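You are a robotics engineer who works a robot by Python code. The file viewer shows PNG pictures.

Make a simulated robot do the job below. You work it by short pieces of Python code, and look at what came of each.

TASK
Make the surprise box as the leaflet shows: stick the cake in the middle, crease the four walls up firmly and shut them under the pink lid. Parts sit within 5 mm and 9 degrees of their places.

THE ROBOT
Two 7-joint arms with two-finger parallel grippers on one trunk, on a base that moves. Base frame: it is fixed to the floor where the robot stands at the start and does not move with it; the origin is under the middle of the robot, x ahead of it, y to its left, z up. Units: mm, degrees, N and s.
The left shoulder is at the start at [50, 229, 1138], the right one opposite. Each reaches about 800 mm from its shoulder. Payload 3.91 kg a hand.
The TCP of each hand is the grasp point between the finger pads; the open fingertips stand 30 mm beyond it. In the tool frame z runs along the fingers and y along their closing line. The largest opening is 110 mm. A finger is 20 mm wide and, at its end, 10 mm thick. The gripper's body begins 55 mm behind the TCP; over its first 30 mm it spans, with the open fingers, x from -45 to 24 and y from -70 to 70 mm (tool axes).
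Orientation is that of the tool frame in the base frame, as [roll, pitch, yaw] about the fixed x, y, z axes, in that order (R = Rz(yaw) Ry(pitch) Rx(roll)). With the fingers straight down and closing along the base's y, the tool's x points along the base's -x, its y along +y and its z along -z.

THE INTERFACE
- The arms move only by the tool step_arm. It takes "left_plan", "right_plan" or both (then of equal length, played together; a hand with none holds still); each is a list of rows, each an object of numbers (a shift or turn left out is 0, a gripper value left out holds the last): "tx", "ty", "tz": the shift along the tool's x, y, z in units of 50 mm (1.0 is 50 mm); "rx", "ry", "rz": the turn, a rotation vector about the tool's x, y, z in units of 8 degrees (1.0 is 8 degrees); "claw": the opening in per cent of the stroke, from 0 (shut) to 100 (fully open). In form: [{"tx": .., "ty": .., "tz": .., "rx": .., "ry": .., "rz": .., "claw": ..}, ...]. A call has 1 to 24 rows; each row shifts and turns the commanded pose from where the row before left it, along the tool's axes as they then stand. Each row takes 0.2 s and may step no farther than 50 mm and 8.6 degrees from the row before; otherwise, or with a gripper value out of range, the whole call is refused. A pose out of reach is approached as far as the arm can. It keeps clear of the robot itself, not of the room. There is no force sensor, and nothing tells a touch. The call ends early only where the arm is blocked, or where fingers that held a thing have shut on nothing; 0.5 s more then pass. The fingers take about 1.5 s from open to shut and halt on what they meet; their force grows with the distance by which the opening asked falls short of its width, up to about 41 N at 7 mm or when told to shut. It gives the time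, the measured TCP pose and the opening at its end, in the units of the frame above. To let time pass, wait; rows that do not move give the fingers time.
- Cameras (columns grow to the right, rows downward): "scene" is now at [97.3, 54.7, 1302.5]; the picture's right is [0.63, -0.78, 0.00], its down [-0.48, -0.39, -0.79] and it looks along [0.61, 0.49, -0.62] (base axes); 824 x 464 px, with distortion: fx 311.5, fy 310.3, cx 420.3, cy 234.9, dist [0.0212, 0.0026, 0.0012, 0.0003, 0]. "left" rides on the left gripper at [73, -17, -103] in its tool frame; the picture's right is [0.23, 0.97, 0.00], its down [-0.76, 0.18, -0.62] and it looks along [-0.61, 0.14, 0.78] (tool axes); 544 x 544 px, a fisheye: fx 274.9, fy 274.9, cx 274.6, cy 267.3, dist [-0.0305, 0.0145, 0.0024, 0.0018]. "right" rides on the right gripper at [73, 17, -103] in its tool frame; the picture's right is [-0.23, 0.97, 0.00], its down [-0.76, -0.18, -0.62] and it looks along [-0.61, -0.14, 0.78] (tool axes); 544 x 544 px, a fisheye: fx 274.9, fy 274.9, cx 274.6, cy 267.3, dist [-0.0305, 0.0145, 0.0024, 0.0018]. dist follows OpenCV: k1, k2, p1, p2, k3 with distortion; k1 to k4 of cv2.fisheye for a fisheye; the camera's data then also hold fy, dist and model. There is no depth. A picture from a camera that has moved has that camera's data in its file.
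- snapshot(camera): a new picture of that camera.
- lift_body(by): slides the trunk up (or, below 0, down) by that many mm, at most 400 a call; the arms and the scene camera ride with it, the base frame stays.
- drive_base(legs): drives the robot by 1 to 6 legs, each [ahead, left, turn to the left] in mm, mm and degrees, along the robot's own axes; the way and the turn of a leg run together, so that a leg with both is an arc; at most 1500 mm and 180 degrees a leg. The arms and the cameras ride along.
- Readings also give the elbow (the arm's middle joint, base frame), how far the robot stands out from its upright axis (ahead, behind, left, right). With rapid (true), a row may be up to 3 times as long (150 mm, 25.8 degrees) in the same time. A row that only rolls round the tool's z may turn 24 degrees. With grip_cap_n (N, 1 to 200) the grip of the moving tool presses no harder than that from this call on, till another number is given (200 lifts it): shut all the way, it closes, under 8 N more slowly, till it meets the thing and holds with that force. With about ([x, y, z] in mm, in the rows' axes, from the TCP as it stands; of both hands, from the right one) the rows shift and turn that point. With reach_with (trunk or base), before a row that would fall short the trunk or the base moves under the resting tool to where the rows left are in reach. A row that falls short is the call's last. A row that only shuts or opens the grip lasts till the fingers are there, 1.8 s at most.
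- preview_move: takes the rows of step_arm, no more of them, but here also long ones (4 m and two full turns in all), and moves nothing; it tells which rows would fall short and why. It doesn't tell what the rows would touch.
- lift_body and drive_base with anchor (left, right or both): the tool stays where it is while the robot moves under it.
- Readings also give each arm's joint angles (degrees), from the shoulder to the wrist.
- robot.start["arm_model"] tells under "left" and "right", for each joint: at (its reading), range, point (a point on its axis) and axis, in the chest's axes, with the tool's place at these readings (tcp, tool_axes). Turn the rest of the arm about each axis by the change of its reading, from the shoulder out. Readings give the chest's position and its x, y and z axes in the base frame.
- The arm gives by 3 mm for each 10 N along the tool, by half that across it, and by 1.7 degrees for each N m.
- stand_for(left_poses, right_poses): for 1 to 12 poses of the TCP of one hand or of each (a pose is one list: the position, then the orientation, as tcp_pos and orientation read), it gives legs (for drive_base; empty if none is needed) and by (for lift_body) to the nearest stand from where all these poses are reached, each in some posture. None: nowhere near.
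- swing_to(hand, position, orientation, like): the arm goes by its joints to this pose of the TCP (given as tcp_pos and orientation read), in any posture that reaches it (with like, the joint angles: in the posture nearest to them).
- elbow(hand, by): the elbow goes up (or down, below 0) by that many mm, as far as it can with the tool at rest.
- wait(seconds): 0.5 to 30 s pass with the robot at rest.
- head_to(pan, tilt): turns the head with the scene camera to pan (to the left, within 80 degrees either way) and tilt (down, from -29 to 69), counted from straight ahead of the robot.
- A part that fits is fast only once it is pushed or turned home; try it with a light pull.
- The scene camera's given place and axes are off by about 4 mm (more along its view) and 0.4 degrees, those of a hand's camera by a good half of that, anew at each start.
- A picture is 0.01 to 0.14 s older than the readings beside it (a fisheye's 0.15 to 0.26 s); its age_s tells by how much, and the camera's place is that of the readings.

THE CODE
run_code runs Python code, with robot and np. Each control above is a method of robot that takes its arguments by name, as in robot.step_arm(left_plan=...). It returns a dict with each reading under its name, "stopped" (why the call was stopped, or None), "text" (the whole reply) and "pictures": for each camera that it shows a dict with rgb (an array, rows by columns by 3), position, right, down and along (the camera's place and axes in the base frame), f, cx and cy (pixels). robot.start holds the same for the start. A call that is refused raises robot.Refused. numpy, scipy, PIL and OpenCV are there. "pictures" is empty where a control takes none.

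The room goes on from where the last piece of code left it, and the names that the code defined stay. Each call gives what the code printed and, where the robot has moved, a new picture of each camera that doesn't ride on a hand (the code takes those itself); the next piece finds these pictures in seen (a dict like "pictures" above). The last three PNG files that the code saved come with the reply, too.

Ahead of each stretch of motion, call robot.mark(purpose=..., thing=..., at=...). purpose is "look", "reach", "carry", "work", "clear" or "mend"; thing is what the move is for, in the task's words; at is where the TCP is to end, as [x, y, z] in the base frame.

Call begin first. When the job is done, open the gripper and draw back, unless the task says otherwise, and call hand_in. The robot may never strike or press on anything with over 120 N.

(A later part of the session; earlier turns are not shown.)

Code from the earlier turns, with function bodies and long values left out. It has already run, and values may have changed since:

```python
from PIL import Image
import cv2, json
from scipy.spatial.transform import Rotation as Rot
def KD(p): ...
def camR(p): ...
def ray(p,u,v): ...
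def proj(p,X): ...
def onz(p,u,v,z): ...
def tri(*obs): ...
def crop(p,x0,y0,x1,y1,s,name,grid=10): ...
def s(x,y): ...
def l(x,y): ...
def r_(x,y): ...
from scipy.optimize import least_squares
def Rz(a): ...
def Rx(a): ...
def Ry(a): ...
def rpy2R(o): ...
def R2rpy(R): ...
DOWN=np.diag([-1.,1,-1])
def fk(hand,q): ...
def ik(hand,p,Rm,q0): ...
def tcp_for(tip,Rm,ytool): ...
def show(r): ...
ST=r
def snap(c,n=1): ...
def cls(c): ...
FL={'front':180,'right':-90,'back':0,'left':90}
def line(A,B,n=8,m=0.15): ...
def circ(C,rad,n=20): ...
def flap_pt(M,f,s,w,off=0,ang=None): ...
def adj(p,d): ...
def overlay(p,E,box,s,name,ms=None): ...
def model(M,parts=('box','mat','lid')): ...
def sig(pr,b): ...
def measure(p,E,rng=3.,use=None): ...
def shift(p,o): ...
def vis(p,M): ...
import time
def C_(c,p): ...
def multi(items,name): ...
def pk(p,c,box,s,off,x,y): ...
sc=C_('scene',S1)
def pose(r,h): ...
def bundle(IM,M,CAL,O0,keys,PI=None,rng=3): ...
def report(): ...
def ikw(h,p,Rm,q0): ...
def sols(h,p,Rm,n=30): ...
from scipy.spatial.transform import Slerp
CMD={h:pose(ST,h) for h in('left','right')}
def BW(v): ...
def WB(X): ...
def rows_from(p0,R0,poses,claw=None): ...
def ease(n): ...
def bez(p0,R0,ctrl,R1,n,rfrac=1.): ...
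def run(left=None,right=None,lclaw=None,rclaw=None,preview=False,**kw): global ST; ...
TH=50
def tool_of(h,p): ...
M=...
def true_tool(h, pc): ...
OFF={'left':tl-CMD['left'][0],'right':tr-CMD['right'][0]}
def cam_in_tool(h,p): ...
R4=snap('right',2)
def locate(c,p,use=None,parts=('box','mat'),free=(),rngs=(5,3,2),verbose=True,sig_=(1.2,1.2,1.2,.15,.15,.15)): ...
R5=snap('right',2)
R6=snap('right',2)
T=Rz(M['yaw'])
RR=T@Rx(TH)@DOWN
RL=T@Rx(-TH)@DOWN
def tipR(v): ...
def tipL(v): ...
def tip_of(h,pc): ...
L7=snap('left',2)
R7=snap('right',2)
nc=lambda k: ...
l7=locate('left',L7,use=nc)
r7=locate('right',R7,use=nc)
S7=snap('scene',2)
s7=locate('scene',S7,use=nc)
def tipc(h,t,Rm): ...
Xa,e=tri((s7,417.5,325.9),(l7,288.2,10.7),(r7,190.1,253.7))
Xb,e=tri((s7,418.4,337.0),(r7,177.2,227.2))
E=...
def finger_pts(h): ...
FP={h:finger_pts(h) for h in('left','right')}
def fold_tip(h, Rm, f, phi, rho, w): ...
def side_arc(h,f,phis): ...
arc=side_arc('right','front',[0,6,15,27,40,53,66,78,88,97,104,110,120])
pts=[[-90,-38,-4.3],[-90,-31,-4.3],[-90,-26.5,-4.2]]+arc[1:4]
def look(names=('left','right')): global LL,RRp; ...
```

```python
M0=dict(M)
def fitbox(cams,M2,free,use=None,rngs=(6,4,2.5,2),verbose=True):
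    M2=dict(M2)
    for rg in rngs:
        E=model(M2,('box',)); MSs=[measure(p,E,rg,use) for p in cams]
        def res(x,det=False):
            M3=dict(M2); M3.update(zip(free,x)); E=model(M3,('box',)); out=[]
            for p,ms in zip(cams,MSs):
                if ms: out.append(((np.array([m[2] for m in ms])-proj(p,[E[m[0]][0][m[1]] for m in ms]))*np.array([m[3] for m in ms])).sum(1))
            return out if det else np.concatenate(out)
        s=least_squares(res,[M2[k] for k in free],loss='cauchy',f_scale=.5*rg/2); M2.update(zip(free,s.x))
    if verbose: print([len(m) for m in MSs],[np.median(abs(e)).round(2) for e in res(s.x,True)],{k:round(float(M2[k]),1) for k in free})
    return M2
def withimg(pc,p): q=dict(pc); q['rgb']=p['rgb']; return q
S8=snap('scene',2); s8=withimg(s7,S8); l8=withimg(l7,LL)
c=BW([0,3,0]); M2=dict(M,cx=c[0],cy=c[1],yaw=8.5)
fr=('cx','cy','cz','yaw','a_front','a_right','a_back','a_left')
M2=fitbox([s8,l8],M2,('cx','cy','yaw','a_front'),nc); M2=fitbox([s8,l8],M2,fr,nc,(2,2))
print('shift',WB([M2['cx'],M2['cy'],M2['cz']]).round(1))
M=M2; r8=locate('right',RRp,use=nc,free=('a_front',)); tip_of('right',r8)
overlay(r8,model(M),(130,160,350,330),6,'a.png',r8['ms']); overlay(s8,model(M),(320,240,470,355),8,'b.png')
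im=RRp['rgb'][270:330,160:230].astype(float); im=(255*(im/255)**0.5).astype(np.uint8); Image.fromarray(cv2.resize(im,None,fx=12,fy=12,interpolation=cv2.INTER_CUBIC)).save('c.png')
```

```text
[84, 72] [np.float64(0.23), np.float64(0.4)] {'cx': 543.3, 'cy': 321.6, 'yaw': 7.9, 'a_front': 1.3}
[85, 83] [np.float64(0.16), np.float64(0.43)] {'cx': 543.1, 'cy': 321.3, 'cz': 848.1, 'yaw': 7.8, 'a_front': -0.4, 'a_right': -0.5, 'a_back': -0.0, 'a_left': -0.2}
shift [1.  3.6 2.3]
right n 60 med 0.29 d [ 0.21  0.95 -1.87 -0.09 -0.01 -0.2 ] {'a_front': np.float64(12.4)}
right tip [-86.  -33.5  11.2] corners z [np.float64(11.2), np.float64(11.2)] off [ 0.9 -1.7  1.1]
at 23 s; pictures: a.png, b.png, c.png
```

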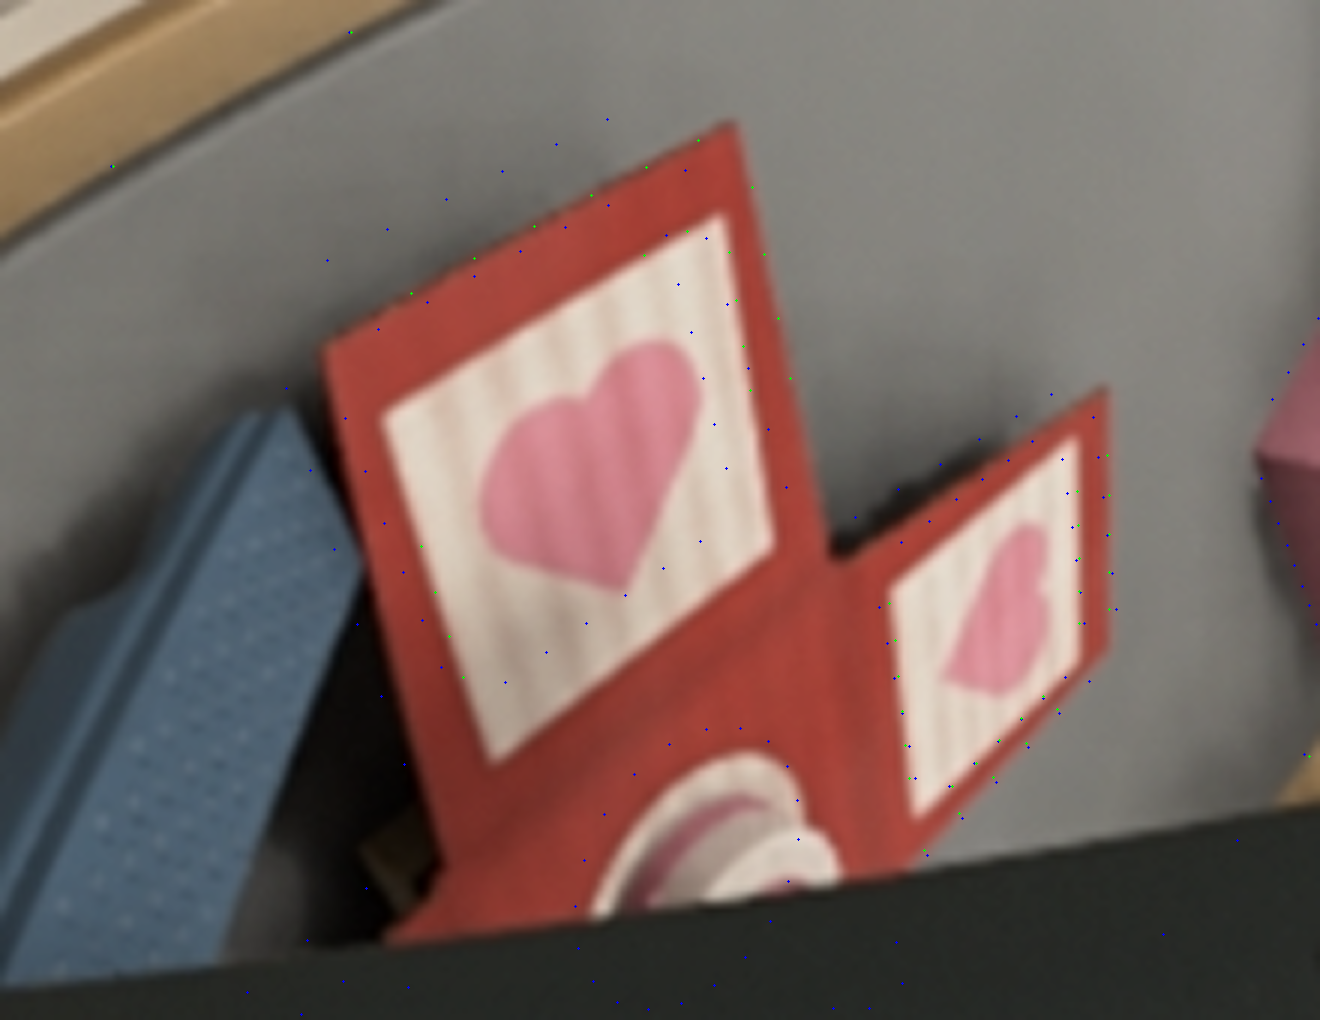

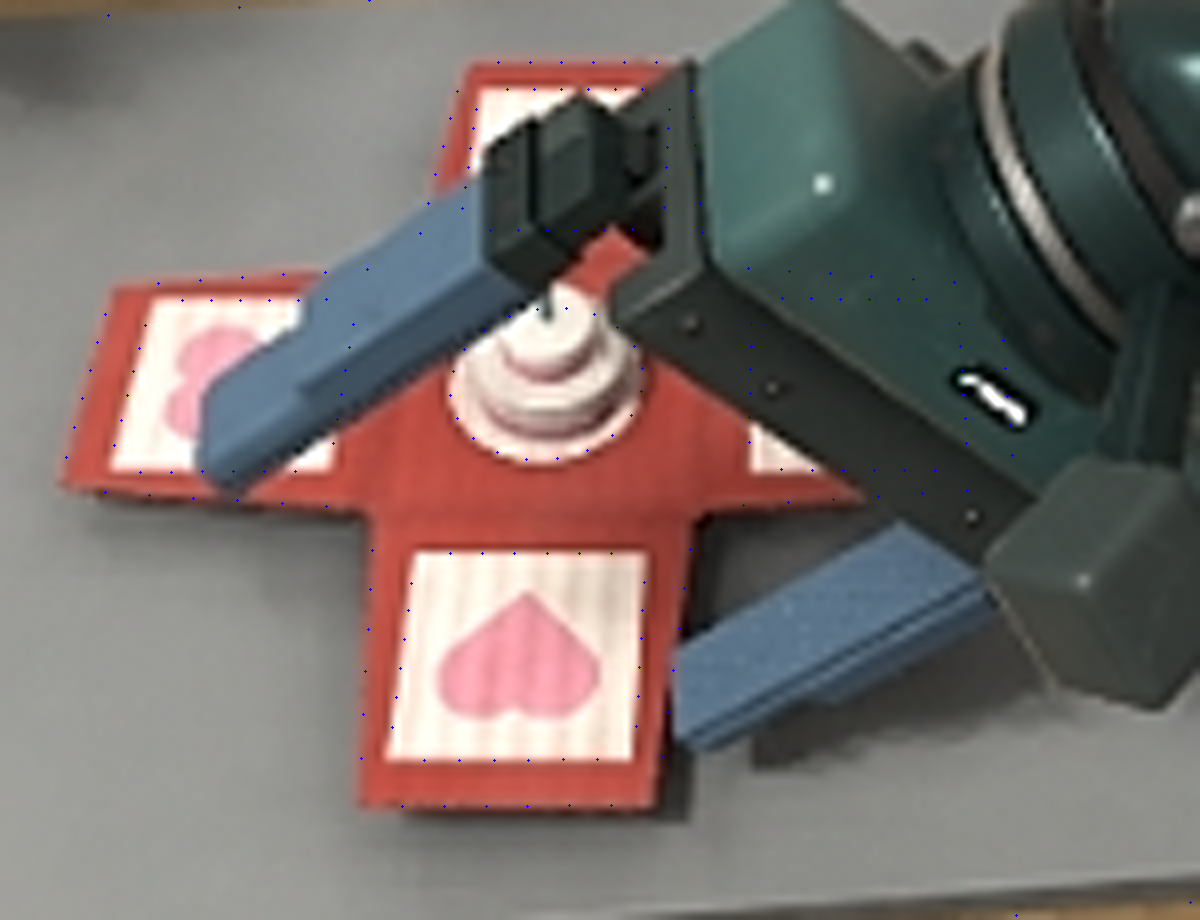

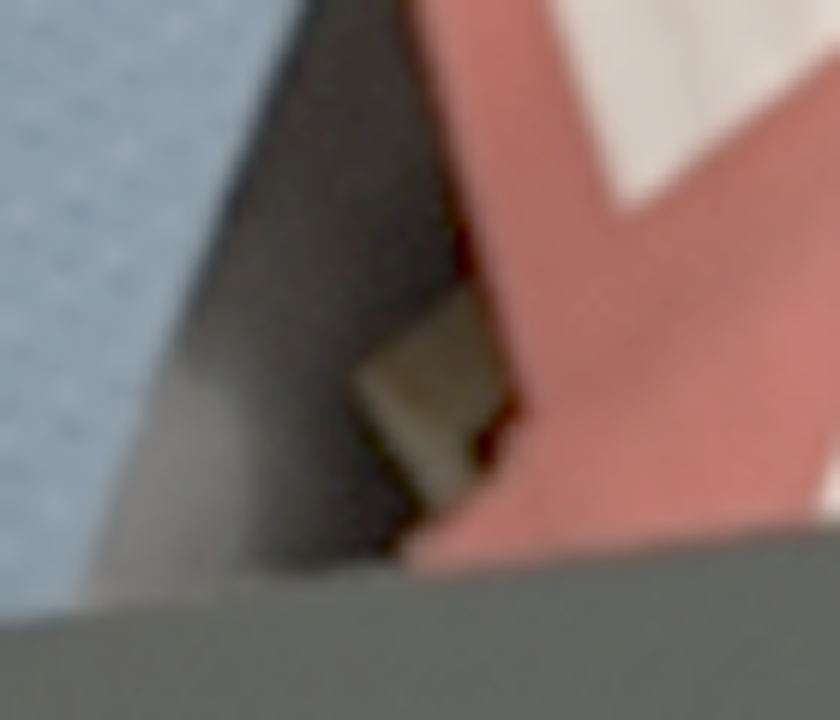

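```python
def BR(M): return Rz(M['yaw'])@Ry(M.get('pitch',0))@Rx(M.get('roll',0))
def flap_pt(M,f,s,w,off=0,ang=None):
    a=np.radians(M['a_'+f] if ang is None else ang)
    return np.array([M['cx'],M['cy'],M['cz']])+BR(M)@Rz(FL[f])@np.array([M['h']+s*np.cos(a)+off*np.sin(a),w,s*np.sin(a)-off*np.cos(a)])
M0.update(pitch=0,roll=0); M.update(pitch=0,roll=0)
r8=locate('right',RRp,parts=('mat','lid')); l8=locate('left',LL,parts=('mat','lid')); s8=locate('scene',S8,parts=('mat','lid'))
def fitpts(obs,M2,free):
    def res(x):
        M3=dict(M2); M3.update(zip(free,x))
        return np.concatenate([proj(p,flap_pt(M3,f,M3[s_],sg*M3[w]))[0]-uv for p,f,s_,sg,w,uv in obs])
    s=least_squares(res,[M2[k] for k in free]); M3=dict(M2); M3.update(zip(free,s.x)); print(abs(s.fun).max().round(1),{k:round(float(M3[k]),1) for k in free}); return M3
a=lambda x,y:np.array([130+x/6-.5,160+y/6-.5]); b=lambda x,y:np.array([320+x/8-.5,240+y/8-.5]); c_=lambda x,y:np.array([170+x/3-.5,y/3-.5])
obs=[(r8,'front','L',1,'tw',a(320,345)),(r8,'front','L',-1,'tw',a(736,117)),(r8,'front','s0',1,'pw',a(493,766)),(r8,'front','s0',-1,'pw',a(777,548)),(r8,'left','L',1,'tw',a(1110,382)),(r8,'left','L',-1,'tw',a(1110,653)),
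 (s8,'front','L',1,'tw',b(657,809)),(s8,'front','L',-1,'tw',b(357,809)),(s8,'left','L',1,'tw',b(60,488)),(s8,'back','L',1,'tw',b(468,62)),
 (l8,'back','L',1,'tw',c_(383,545)),(l8,'back','L',-1,'tw',c_(285,478)),(l8,'left','L',1,'tw',c_(699,249)),(l8,'left','L',-1,'tw',c_(630,445)),(l8,'right','L',1,'tw',c_(205,259)),(l8,'right','L',-1,'tw',c_(224,136))]
fr6=('cx','cy','cz','yaw','pitch','roll')
M2=fitpts(obs,M,fr6+('a_front',))
M2=fitbox([s8,l8,r8],M2,fr6+('a_front','a_right','a_back','a_left'),nc,(3,2,2))
M=M0; print('shift',WB([M2['cx'],M2['cy'],M2['cz']]).round(1)); tip_of('right',r8); print([WB(flap_pt(M2,'front',s_,31)).round(1) for s_ in(45,65)])
overlay(r8,model(M2),(130,160,350,330),6,'a.png')
```

```text
right n 42 med 0.07 d [ 0.35 -0.22  0.69  0.08  0.04 -0.11] {}
left n 40 med 0.05 d [ 0.36  0.19  1.1   0.07 -0.01  0.1 ] {}
scene n 76 med 0.08 d [-0.2  -1.09 -0.22 -0.03  0.01 -0.01] {}
5.9 {'cx': 543.7, 'cy': 322.1, 'cz': 850.7, 'yaw': 8.1, 'pitch': 6.8, 'roll': -0.9, 'a_front': -2.8}
[48, 151, 77] [np.float64(0.39), np.float64(0.11), np.float64(0.18)] {'cx': 544.1, 'cy': 321.4, 'cz': 850.2, 'yaw': 8.2, 'pitch': 7.0, 'roll': -0.8, 'a_front': 0.0, 'a_right': -0.0, 'a_back': -0.3, 'a_left': -0.0}
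shift [1.9 3.5 4.3]
right tip [-87.1 -20.6  11.7] corners z [np.float64(11.7), np.float64(11.7)] off [ 0.8  0.7 -0.7]
[array([-79. , -21.9,  14.5]), array([-98.8, -20.5,  17. ])]
at 23 s; pictures: a.png
```

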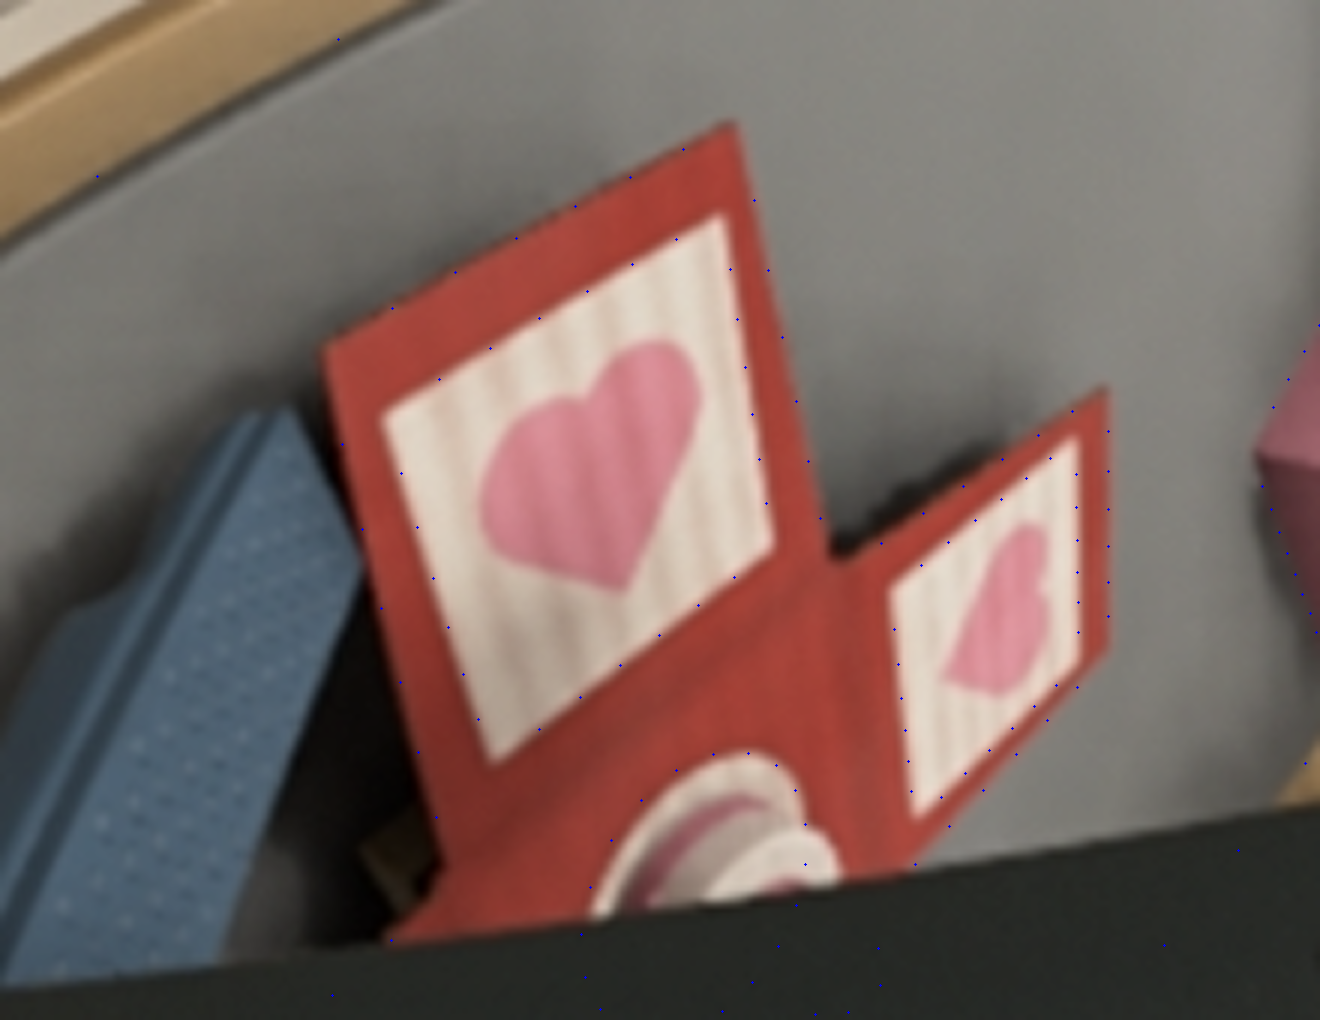

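```python
u=(160+355/12-.5,270+372/12-.5)
for z in(-13,-10,-7,-4,-1): 
    X=onz(r8,*u,M0['cz']+z); print(z,WB(X).round(1),'in card frame',(BR(M2).T@(X-[M2['cx'],M2['cy'],M2['cz']])).round(1))
RRq=snap('right',8)
def gam(p,g=.45): q=dict(p); q['rgb']=(255*(p['rgb']/255.)**g).astype(np.uint8); return q
def blockE(Mx,hh=34,z0=-13,z1=-1):
    C=np.array([Mx['cx'],Mx['cy'],Mx['cz']]); f=lambda *v:C+BR(Mx)@np.array(v,float)
    return {'a':line(f(-hh,-hh,z0),f(-hh,-hh,z1),6,0),'b':line(f(-hh,-hh,z0),f(-hh,0,z0),12,0),'c':line(f(-hh,-hh,z0),f(0,-hh,z0),12,0)}
overlay(gam(withimg(r8,RRq)),blockE(M2),(170,275,225,325),14,'a.png'); A=np.array(Image.open('a.png'))
overlay(gam(withimg(r8,RRq)),blockE(M0),(170,275,225,325),14,'a.png'); B_=np.array(Image.open('a.png'))
Image.fromarray(np.hstack([A,B_])).save('a.png')
overlay(gam(r7),blockE(M0),(200,265,255,315),14,'b.png')
```

```text
-13 [-31.4 -30.6 -13. ] in card frame [-28.5 -36.  -21.5]
-10 [-33.7 -31.4 -10. ] in card frame [-31.1 -37.  -18.8]
-7 [-36.  -32.2  -7. ] in card frame [-33.7 -38.  -16.1]
-4 [-38.3 -33.   -4. ] in card frame [-36.3 -39.1 -13.4]
-1 [-40.6 -33.9  -1. ] in card frame [-38.9 -40.1 -10.7]
at 23 s; pictures: a.png, b.png
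```

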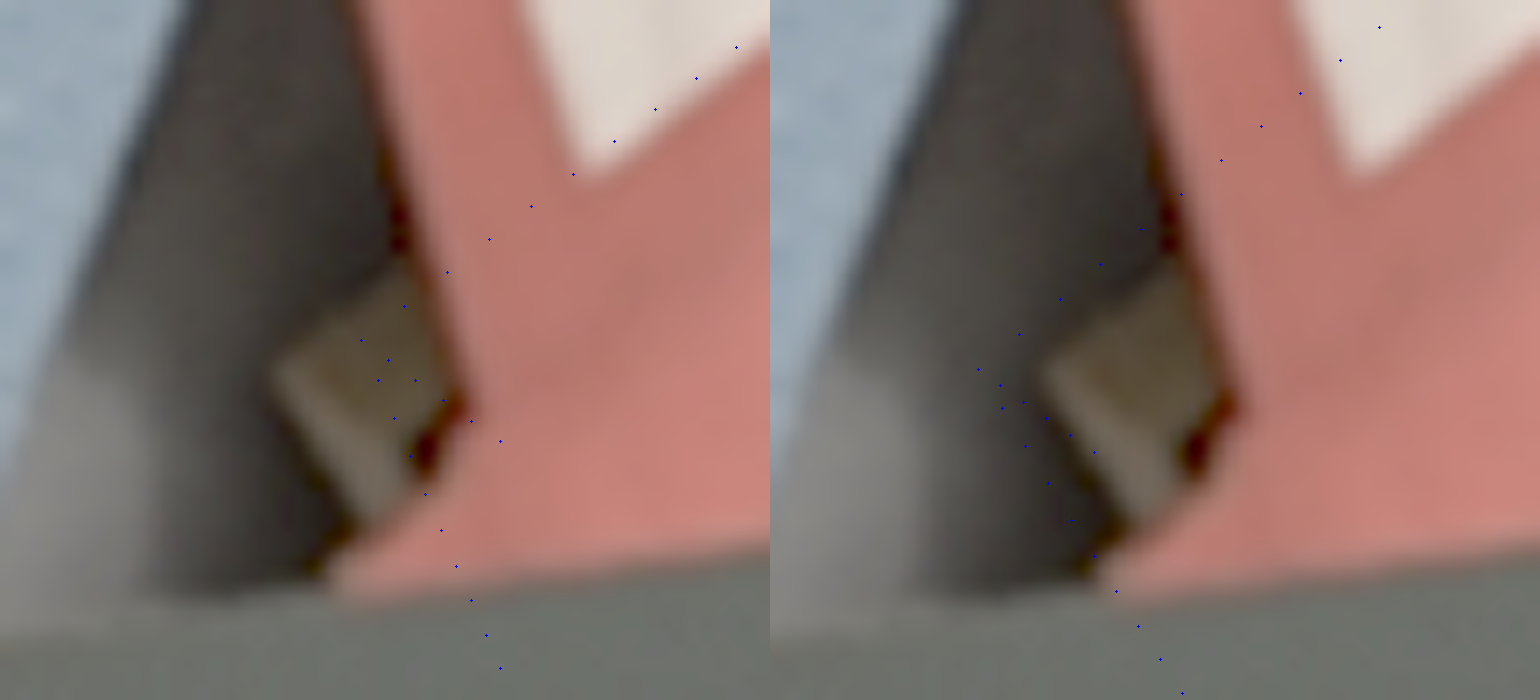

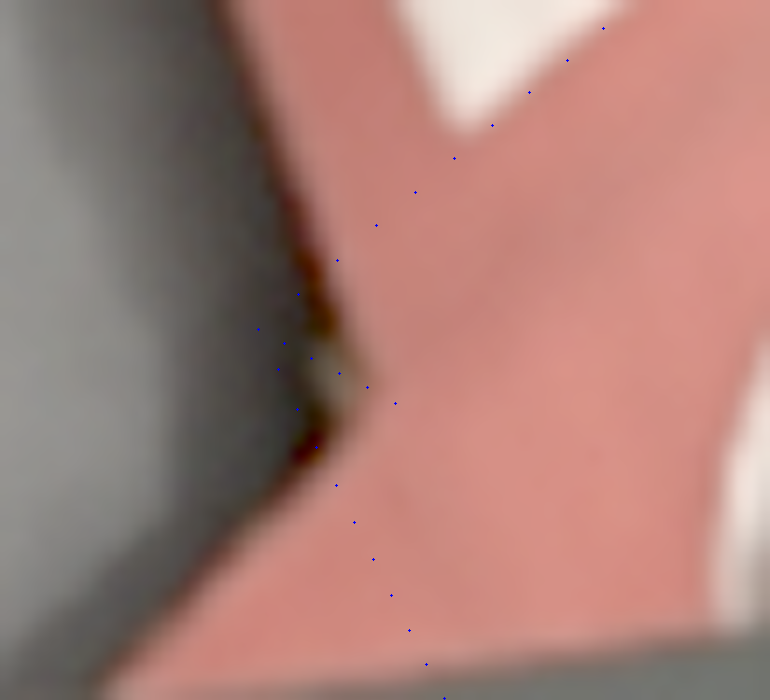

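```python
M=dict(M0)
def holdL(v): # v: box-frame place of the lowest edge of the shut left fingers
    return BW(v)-RL@np.array([0,10,30])-OFF['left']
OFF['left']=np.array([2.2,0.2,-.4])
n=9
cur=arc[3]; end=np.array([-88.5,-22,-4.3])
rp=[(tipR(cur+(end-cur)*u),RR) for u in np.r_[ease(6),1,1,1]]
lend=holdL([22,34,22])
lp=bez(*CMD['left'],[holdL([35,70,62]),lend],RL,n)
for i,(p,Rm) in enumerate(lp):
    gp=max(0,110-max(0,i-.5)*14.7); print(WB(p+Rm@np.array([0,gp/2+10,30])).round(), 'worst',WB(p+Rm@np.array([0,max(0,110-max(0,i-3)*14.7)/2+10,30])).round())
run(lp,rp,0,None,preview=True)
for Rp in (R4,R5,R6):
    rc_=locate('right',Rp,parts=('mat','lid')); fitbox([rc_],M0,fr6,nc,(3,2))
```

```text
[ 79. 153.  50.] worst [ 79. 153.  50.]
[ 71. 142.  47.] worst [ 71. 144.  44.]
[ 60. 124.  44.] worst [ 60. 131.  35.]
[ 49. 107.  40.] worst [ 49. 118.  26.]
[39. 89. 35.] worst [ 39. 101.  21.]
[31. 71. 29.] worst [31. 83. 15.]
[24. 54. 22.] worst [24. 65.  8.]
[21. 41. 20.] worst [21. 53.  6.]
[20. 34. 22.] worst [20. 46.  8.]
left_plan 0.3900525968535174 1.1718464546615277e-15
right_plan 0.07591069400743057 0.0
every row is in reach
right n 52 med 0.06 d [ 0.31  0.62  0.24 -0.05  0.04 -0.03] {}
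[122] [np.float64(0.14)] {'cx': 542.5, 'cy': 315.6, 'cz': 847.0, 'yaw': 12.3, 'pitch': 0.1, 'roll': 0.0}
right n 48 med 0.07 d [ 0.24  0.34  0.89 -0.03  0.07  0.01] {}
[110] [np.float64(0.13)] {'cx': 542.7, 'cy': 316.5, 'cz': 846.3, 'yaw': 12.2, 'pitch': 0.1, 'roll': 0.2}
right n 47 med 0.05 d [ 0.07  0.27  1.14 -0.02  0.05  0.02] {}
[106] [np.float64(0.11)] {'cx': 541.9, 'cy': 317.4, 'cz': 846.5, 'yaw': 12.2, 'pitch': 0.1, 'roll': 0.1}
at 23 s; pictures: scene
```

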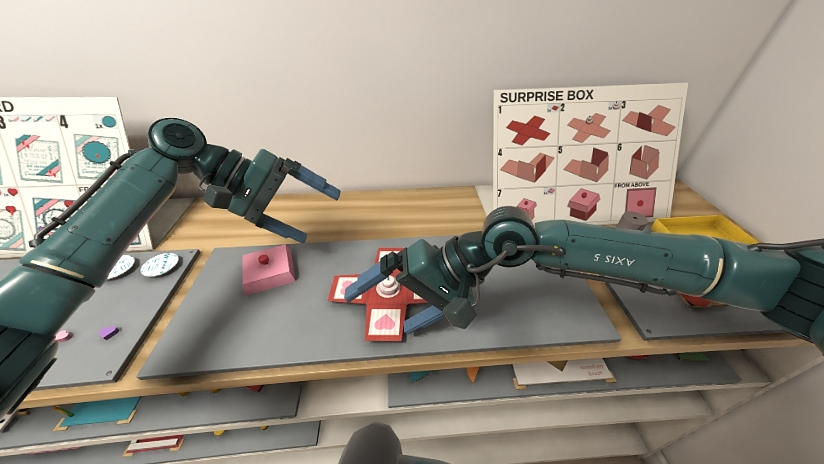

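```python
n=11
rp=[(tipR(cur+(end-cur)*u),RR) for u in np.r_[ease(6),[1]*5]]
lp=bez(*CMD['left'],[holdL([35,70,66]),lend],RL,n)
robot.mark(purpose='mend',thing='box card',at=lend.tolist())
run(lp,rp,0,None)
def allcams(parts=('mat','lid'),**kw):
    global LL,RRp,SS,lc,rc,sc
    LL=snap('left',2); RRp=snap('right',2); SS=snap('scene',2)
    lc=locate('left',LL,parts=parts,**kw); rc=locate('right',RRp,parts=parts,**kw); sc=locate('scene',SS,parts=parts,**kw)
    Image.fromarray(np.hstack([LL['rgb'][:370],RRp['rgb'][:370]])).resize((1741,592),Image.LANCZOS).save('a.png')
allcams()
c=BW([1,3,0]); M2=fitbox([sc,rc],dict(M0,cx=c[0],cy=c[1],yaw=8.3),('cx','cy','yaw'),nc); M2=fitbox([sc,rc],M2,fr6,nc,(2,2)); print('shift',WB([M2['cx'],M2['cy'],M2['cz']]).round(1))
```

```text
stopped None t 25.8 chest [77.9, 203.0, 1136.7]
left [552.6 372.8 896.7] [-130.2, 0.0, -167.7] box [21.1 51.9 50.9] err [1.1 1.3 1.5] [0.2  0.04 0.09] gap 70.9 [45.7, 30.2, -44.3, 88.3, 90.4, -73.4, 36.3] [249.1, 621.7, 953.5]
right [455.9 291.4 903.4] [130.1, 0.0, -167.7] box [-90.6  -7.2  57.6] err [-1.1  1.3  1. ] [-0.1  -0.02  0.09] gap 110.1 [65.7, 41.6, -82.9, 114.0, -89.4, 42.4, -117.7] [436.5, -146.5, 1038.8]
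left n 15 med 0.09 d [-0.17 -0.32  0.04 -0.03 -0.01 -0.09] {}
right n 27 med 0.07 d [ 0.43 -0.07  0.1   0.08  0.04 -0.1 ] {}
scene n 62 med 0.07 d [ 0.6  -1.22  0.1  -0.06 -0.03  0.03] {}
[75, 61] [np.float64(0.23), np.float64(0.93)] {'cx': 545.7, 'cy': 316.8, 'yaw': 7.2}
[74, 63] [np.float64(0.09), np.float64(0.17)] {'cx': 544.4, 'cy': 316.2, 'cz': 847.1, 'yaw': 7.5, 'pitch': 1.1, 'roll': -1.3}
shift [ 1.2 -1.7  1.2]
at 29 s; pictures: scene, a.png
```

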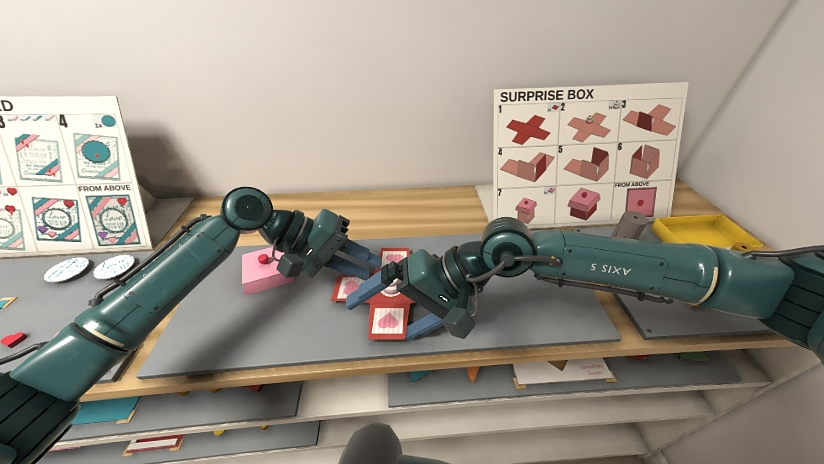

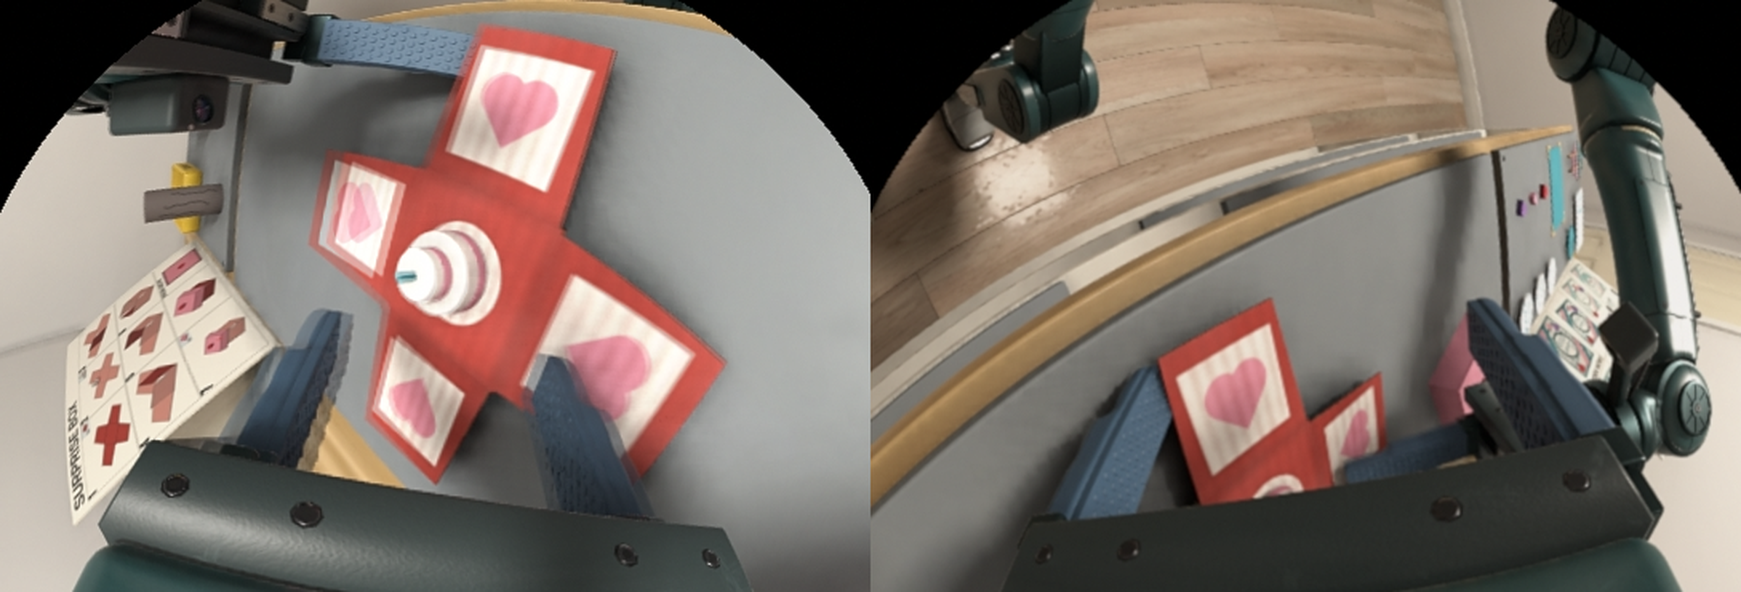

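```python
time.sleep(1.5)
allcams()
M2=fitbox([sc,rc,lc],dict(M2,pitch=0.5,roll=-.5),fr6,nc); M2=fitbox([sc,rc,lc],M2,fr6+('a_front','a_right','a_back','a_left'),nc,(2,2)); print('shift',WB([M2['cx'],M2['cy'],M2['cz']]).round(1))
print(robot.snapshot(camera='left').keys())
```

```text
left n 16 med 0.08 d [ 0.04 -0.26 -0.1  -0.    0.07 -0.01] {}
right n 33 med 0.09 d [ 0.47 -0.3   0.34  0.05  0.08 -0.11] {}
scene n 63 med 0.08 d [ 0.62 -1.23  0.18 -0.06 -0.03  0.03] {}
[82, 71, 129] [np.float64(0.34), np.float64(0.35), np.float64(0.18)] {'cx': 544.4, 'cy': 317.1, 'cz': 846.0, 'yaw': 7.4, 'pitch': 1.0, 'roll': -0.6}
[82, 71, 131] [np.float64(0.31), np.float64(0.27), np.float64(0.14)] {'cx': 544.4, 'cy': 317.2, 'cz': 846.1, 'yaw': 7.4, 'pitch': 0.7, 'roll': -0.6, 'a_front': 0.6, 'a_right': -0.2, 'a_back': 0.1, 'a_left': -0.7}
shift [ 1.3 -0.7  0.3]
dict_keys(['stopped', 'text', 'taken', 'pictures'])
at 30 s; pictures: a.png
```

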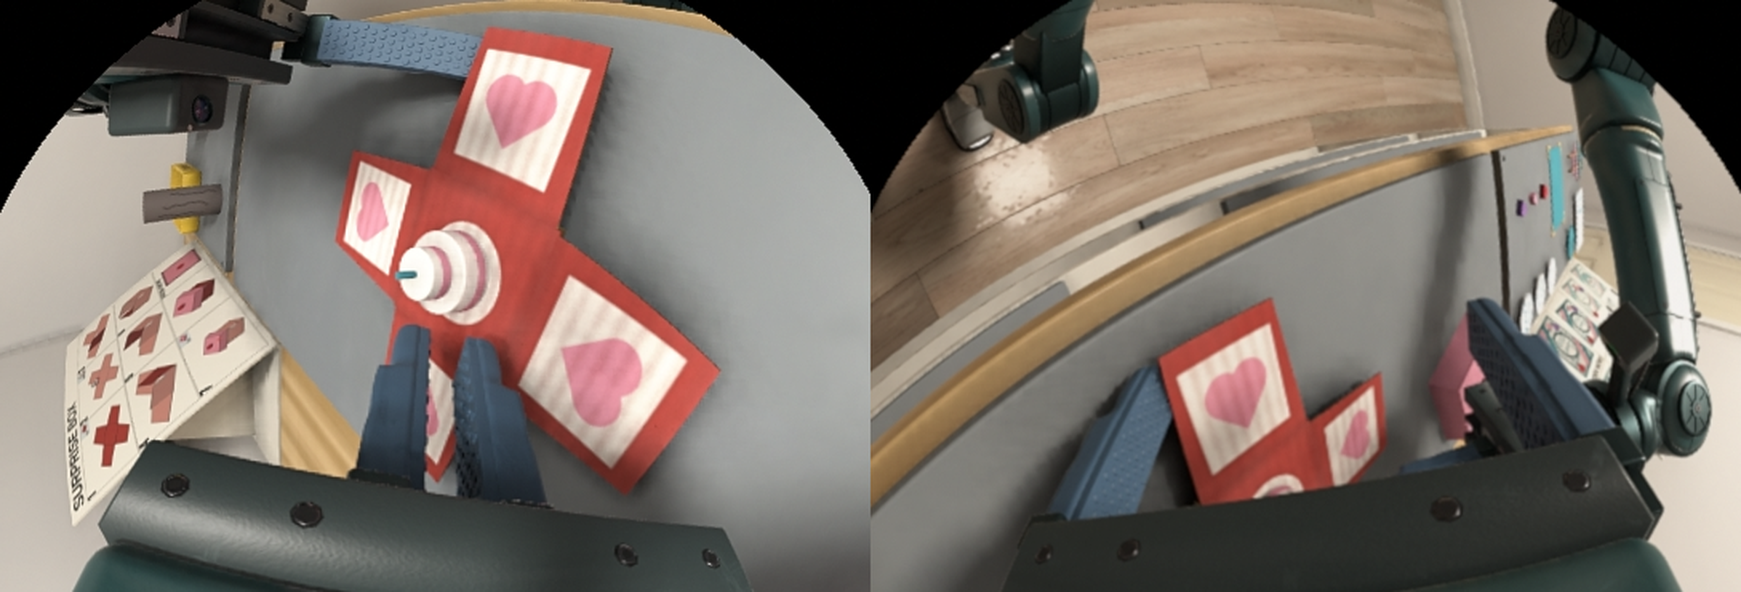

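```python
M=dict(M0,cx=544.4,cy=316.9,yaw=7.4)
T=Rz(M['yaw']); RR=T@Rx(TH)@DOWN; RL=T@Rx(-TH)@DOWN
print('R tip',WB(CMD['right'][0]+OFF['right']+CMD['right'][1]@np.array([0,-55,30])).round(1))
hp=holdL([21,25.5,-3.0])
lp=bez(*CMD['left'],[holdL([21,26,14]),holdL([21,25.5,1])],RL,6,.8)+[(holdL([21,25.5,-1.2]),RL),(hp,RL)]
robot.mark(purpose='work',thing='box base (hold down)',at=hp.tolist())
run(lp,None,0,grip_cap_n=200)
allcams(('box','mat'),use=nc,free=('a_front',))
t,Rm=true_tool('left',lc); print('left edge',WB(t+Rm@np.array([0,10,30])).round(1),'off',(t-CMD['left'][0]).round(1)); tip_of('right',rc)
```

```text
R tip [-87.7 -28.5  -4.3]
stopped None t 31.9 chest [77.9, 202.9, 1136.7]
left [557.7 360.9 871.9] [-129.8, 0.1, -172.3] box [18.9 41.9 26.1] err [ 0.1 -0.2  1.7] [-0.19 -0.13  0.3 ] gap 0.0 [46.0, 26.4, -45.7, 81.6, 91.4, -74.9, 28.6] [258.9, 602.0, 951.2]
left n 131 med 0.14 d [-2.13 -1.67  1.93 -0.22  0.22 -0.18] {'a_front': np.float64(1.1)}
right n 79 med 0.12 d [-0.96  0.31 -0.09  0.15  0.44 -0.05] {'a_front': np.float64(1.8)}
scene n 109 med 0.15 d [ 1.65 -1.29 -0.52 -0.06 -0.14  0.02] {'a_front': np.float64(1.7)}
left edge [19.3 24.5 -1.1] off [ 0.5 -1.   1.5]
right tip [-89.4 -26.9  -4.1] corners z [np.float64(-4.1), np.float64(-4.2)] off [-0.6  0.3  0.8]
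at 32 s; pictures: scene, a.png
```

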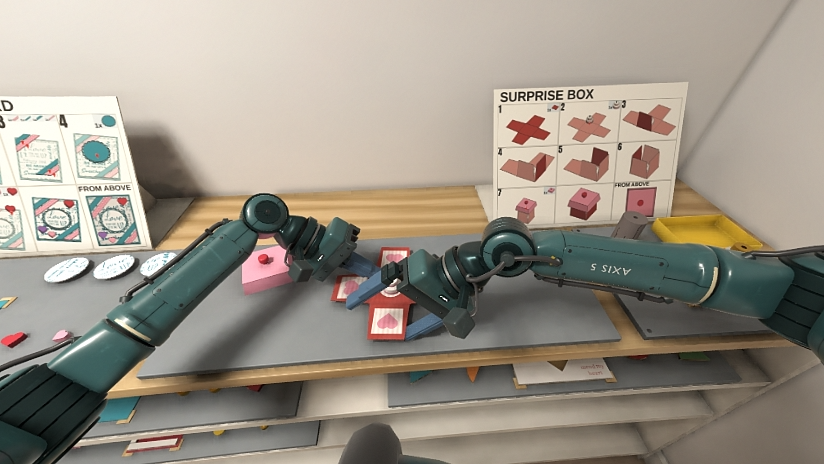

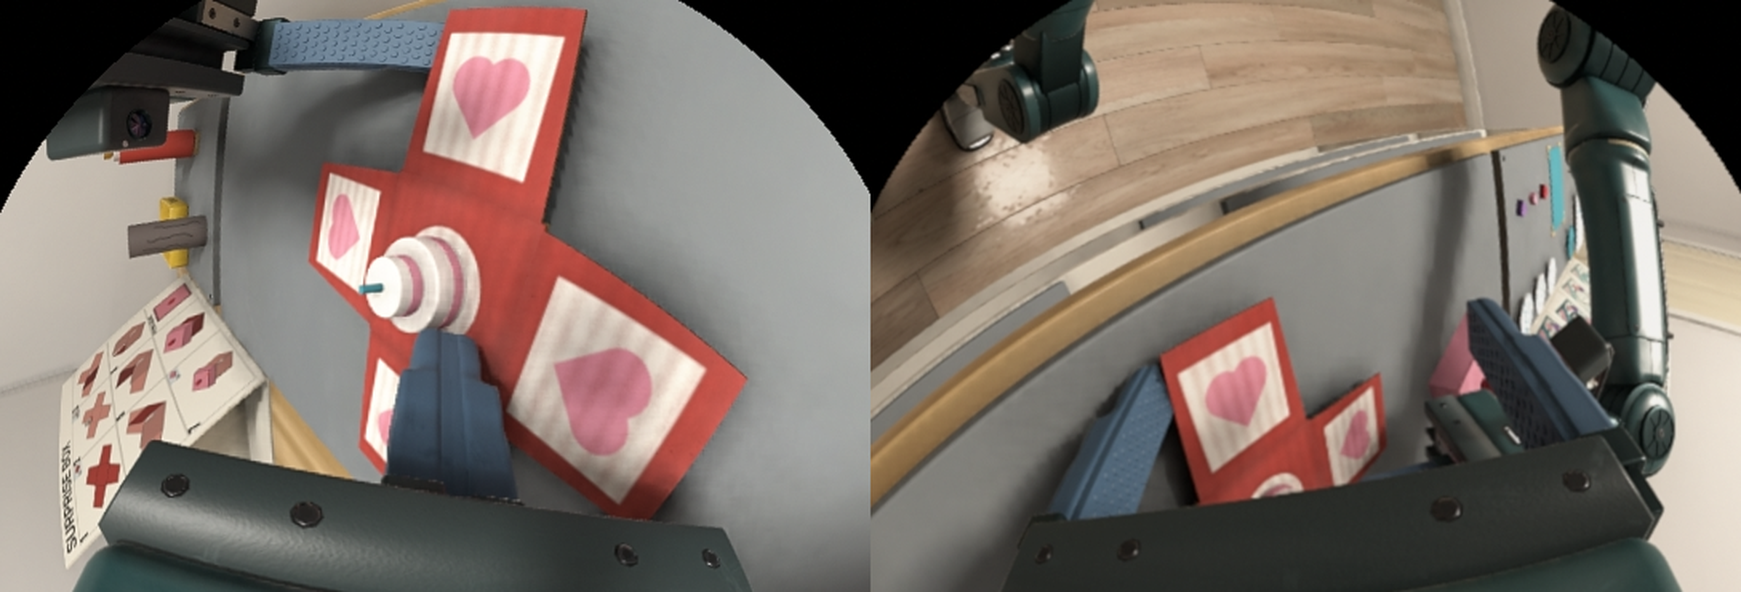

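```python
OFF['right']=np.array([-0.2,0.2,0.7])
def side_arc(h,f,phis,w0=26.2,w1=18,Rm=None,pr=True):
    Rm=(RR if h=='right' else RL) if Rm is None else Rm; out=[]
    for phi in phis:
        rho=np.interp(phi,[0,30,55,90,130],[55,52.5,51,58,60]); w=np.interp(phi,[0,50,90],[w0,w0,w1])
        v,s_,wc=fold_tip(h,Rm,f,phi,rho,w); out.append(v)
        if pr: print(phi,v.round(1),'contact',round(s_,1),round(wc,1))
    return out
arc=side_arc('right','front',[1,6,15,27,38,45])
R0_=CMD['right'][1]; sp=Slerp([0,1],Rot.from_matrix([R0_,RR]))
rp=[]
for v,u in zip(arc,[0,.1,.35,.65,.9,1]):
    Rm=sp(u).as_matrix(); corner=BW(v)+RR@np.array([-10,0,0]); rp.append((corner-Rm@np.array([-10,-55,30])-OFF['right'],Rm))
print(rp[0][0]-CMD['right'][0])
hp=holdL([21,25.5,-4.5])
robot.mark(purpose='work',thing='front wall',at=tipR([-33,-18,59]).tolist())
run([(hp,RL)]*6,rp)
M['a_front']=45
allcams(('box',),use=nc,free=('a_front',)); tip_of('right',rc)
```

```text
1 [-89.6 -26.2  -4.1] contact 45.0 30.8
6 [-89.4 -26.2  -0.2] contact 45.0 30.8
15 [-88.4 -26.2   6.8] contact 45.1 30.8
27 [-85.7 -26.2  16. ] contact 45.6 30.8
38 [-81.8 -26.2  24.1] contact 46.4 30.6
45 [-78.6 -26.2  28.9] contact 47.1 30.6
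[-0.34205908  0.36391428  0.12853186]
stopped None t 33.5 chest [77.7, 202.8, 1136.7]
left [557.7 361.  871.7] [-129.7, 0.1, -172.3] box [18.9 42.  25.9] err [ 0.1 -0.1  3. ] [-0.28 -0.14  0.3 ] gap 0.0 [46.0, 26.4, -45.6, 81.5, 91.5, -74.8, 28.4] [258.9, 602.0, 951.2]
right [468.5 293.1 935.7] [130.1, -0.2, -172.8] box [-78.3 -13.8  89.9] err [0.1 0.2 0.2] [-0.12  0.19 -0.2 ] gap 110.1 [69.1, 42.1, -81.1, 116.2, -92.6, 43.5, -107.6] [444.0, -147.3, 1053.4]
left n 123 med 0.17 d [-2.55 -4.34  1.24 -1.19  0.32 -0.15] {'a_front': np.float64(42.6)}
right n 65 med 0.23 d [-2.15  0.44 -2.16  0.38  0.3  -0.3 ] {'a_front': np.float64(42.3)}
scene n 51 med 0.11 d [ 0.74 -0.33 -1.1   0.04 -0.04 -0.14] {'a_front': np.float64(46.6)}
right tip [-81.  -28.1  30.3] corners z [np.float64(30.3), np.float64(30.3)] off [-2.3 -2.1  2.1]
at 34 s; pictures: scene, a.png
```

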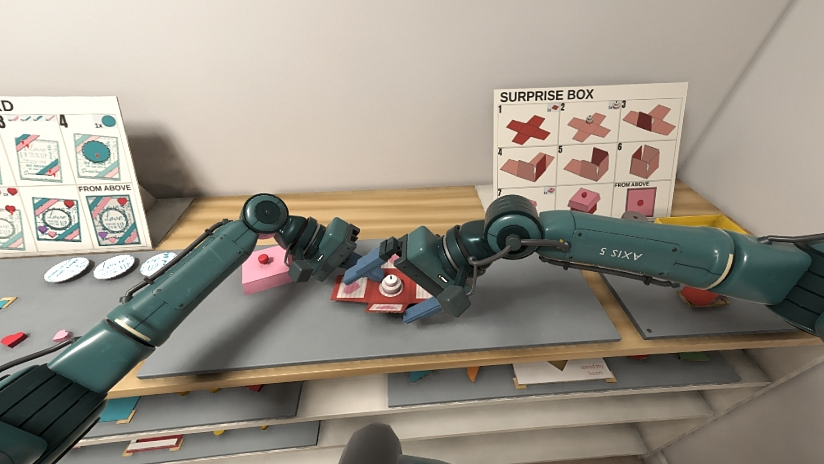

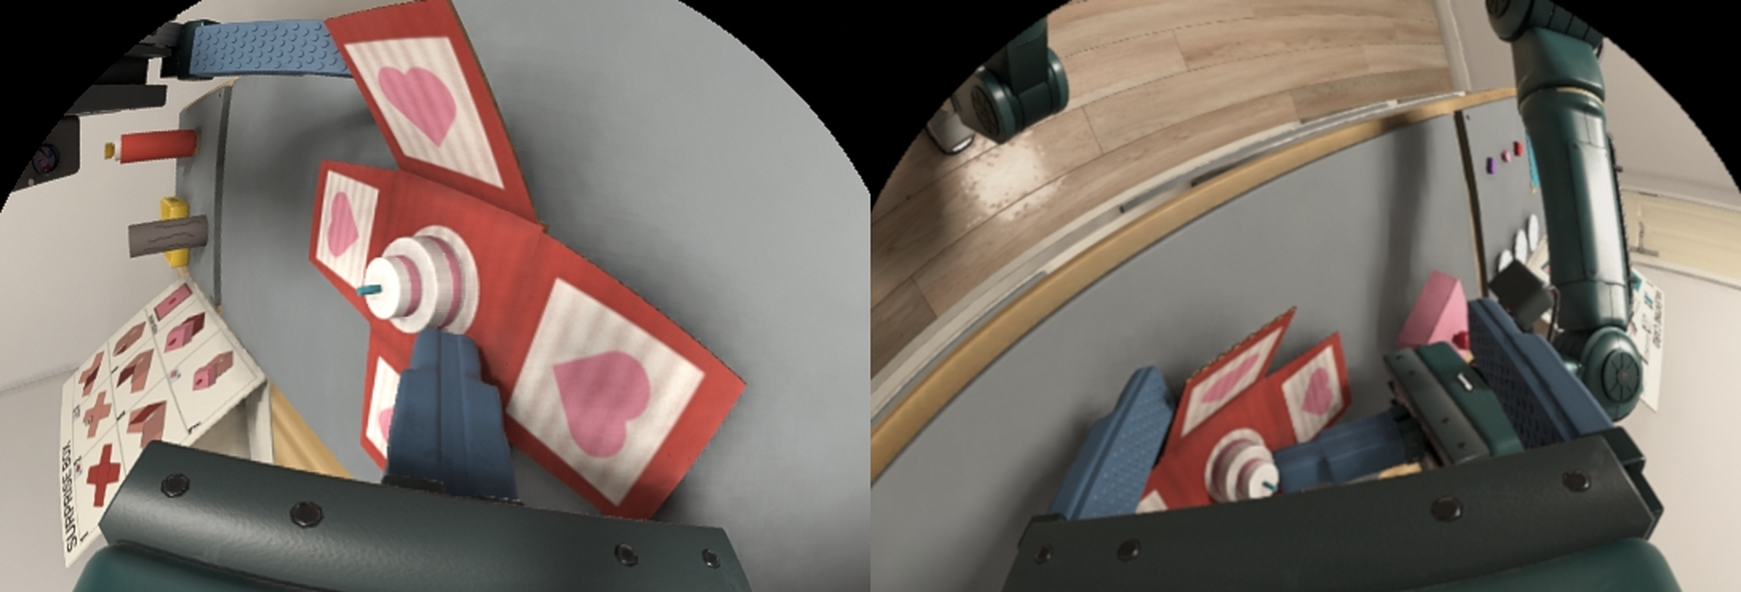

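```python
HIST=[]
flat=lambda k:k!='circle' and 'front' not in k
lH=locate('left',LL,parts=('box','mat'),use=flat); HIST.append(withimg(lH,LL))
arc=side_arc('right','front',[53,65,77,88,97,103,106,106])
run(None,[(tipR(v),RR) for v in arc])
LL=snap('left',2); RRp=snap('right',2); HIST.append(withimg(lH,LL))
Image.fromarray(np.hstack([LL['rgb'][:370],RRp['rgb'][:370]])).resize((1741,592),Image.LANCZOS).save('a.png')
overlay(HIST[-1],model(dict(M,a_front=106),('box',)),(100,40,400,260),5,'b.png')
```

```text
left n 93 med 0.23 d [-1.43 -4.57  1.87 -1.26  0.01 -0.07] {}
53 [-74.5 -25.6  33.9] contact 48.4 30.6
65 [-68.3 -23.1  42.7] contact 54.0 30.0
77 [-59.2 -20.7  51.2] contact 60.4 29.5
88 [-47.9 -18.4  57.2] contact 66.2 29.1
97 [-39.3 -18.   59.4] contact 52.0 24.4
103 [-33.6 -18.   60. ] contact 53.4 24.4
106 [-30.6 -18.   60. ] contact 54.2 24.4
106 [-30.6 -18.   60. ] contact 54.2 24.4
stopped None t 35.5 chest [77.9, 203.6, 1138.4]
right [514.2 307.3 966.4] [130.1, -0.2, -172.8] box [-31.2  -5.6 120.6] err [-0.8  0.1 -0.2] [-0.12  0.19 -0.2 ] gap 110.1 [73.0, 38.0, -78.0, 106.2, -83.3, 48.0, -115.1] [456.0, -126.2, 1067.7]
at 36 s; pictures: scene, a.png, b.png
```

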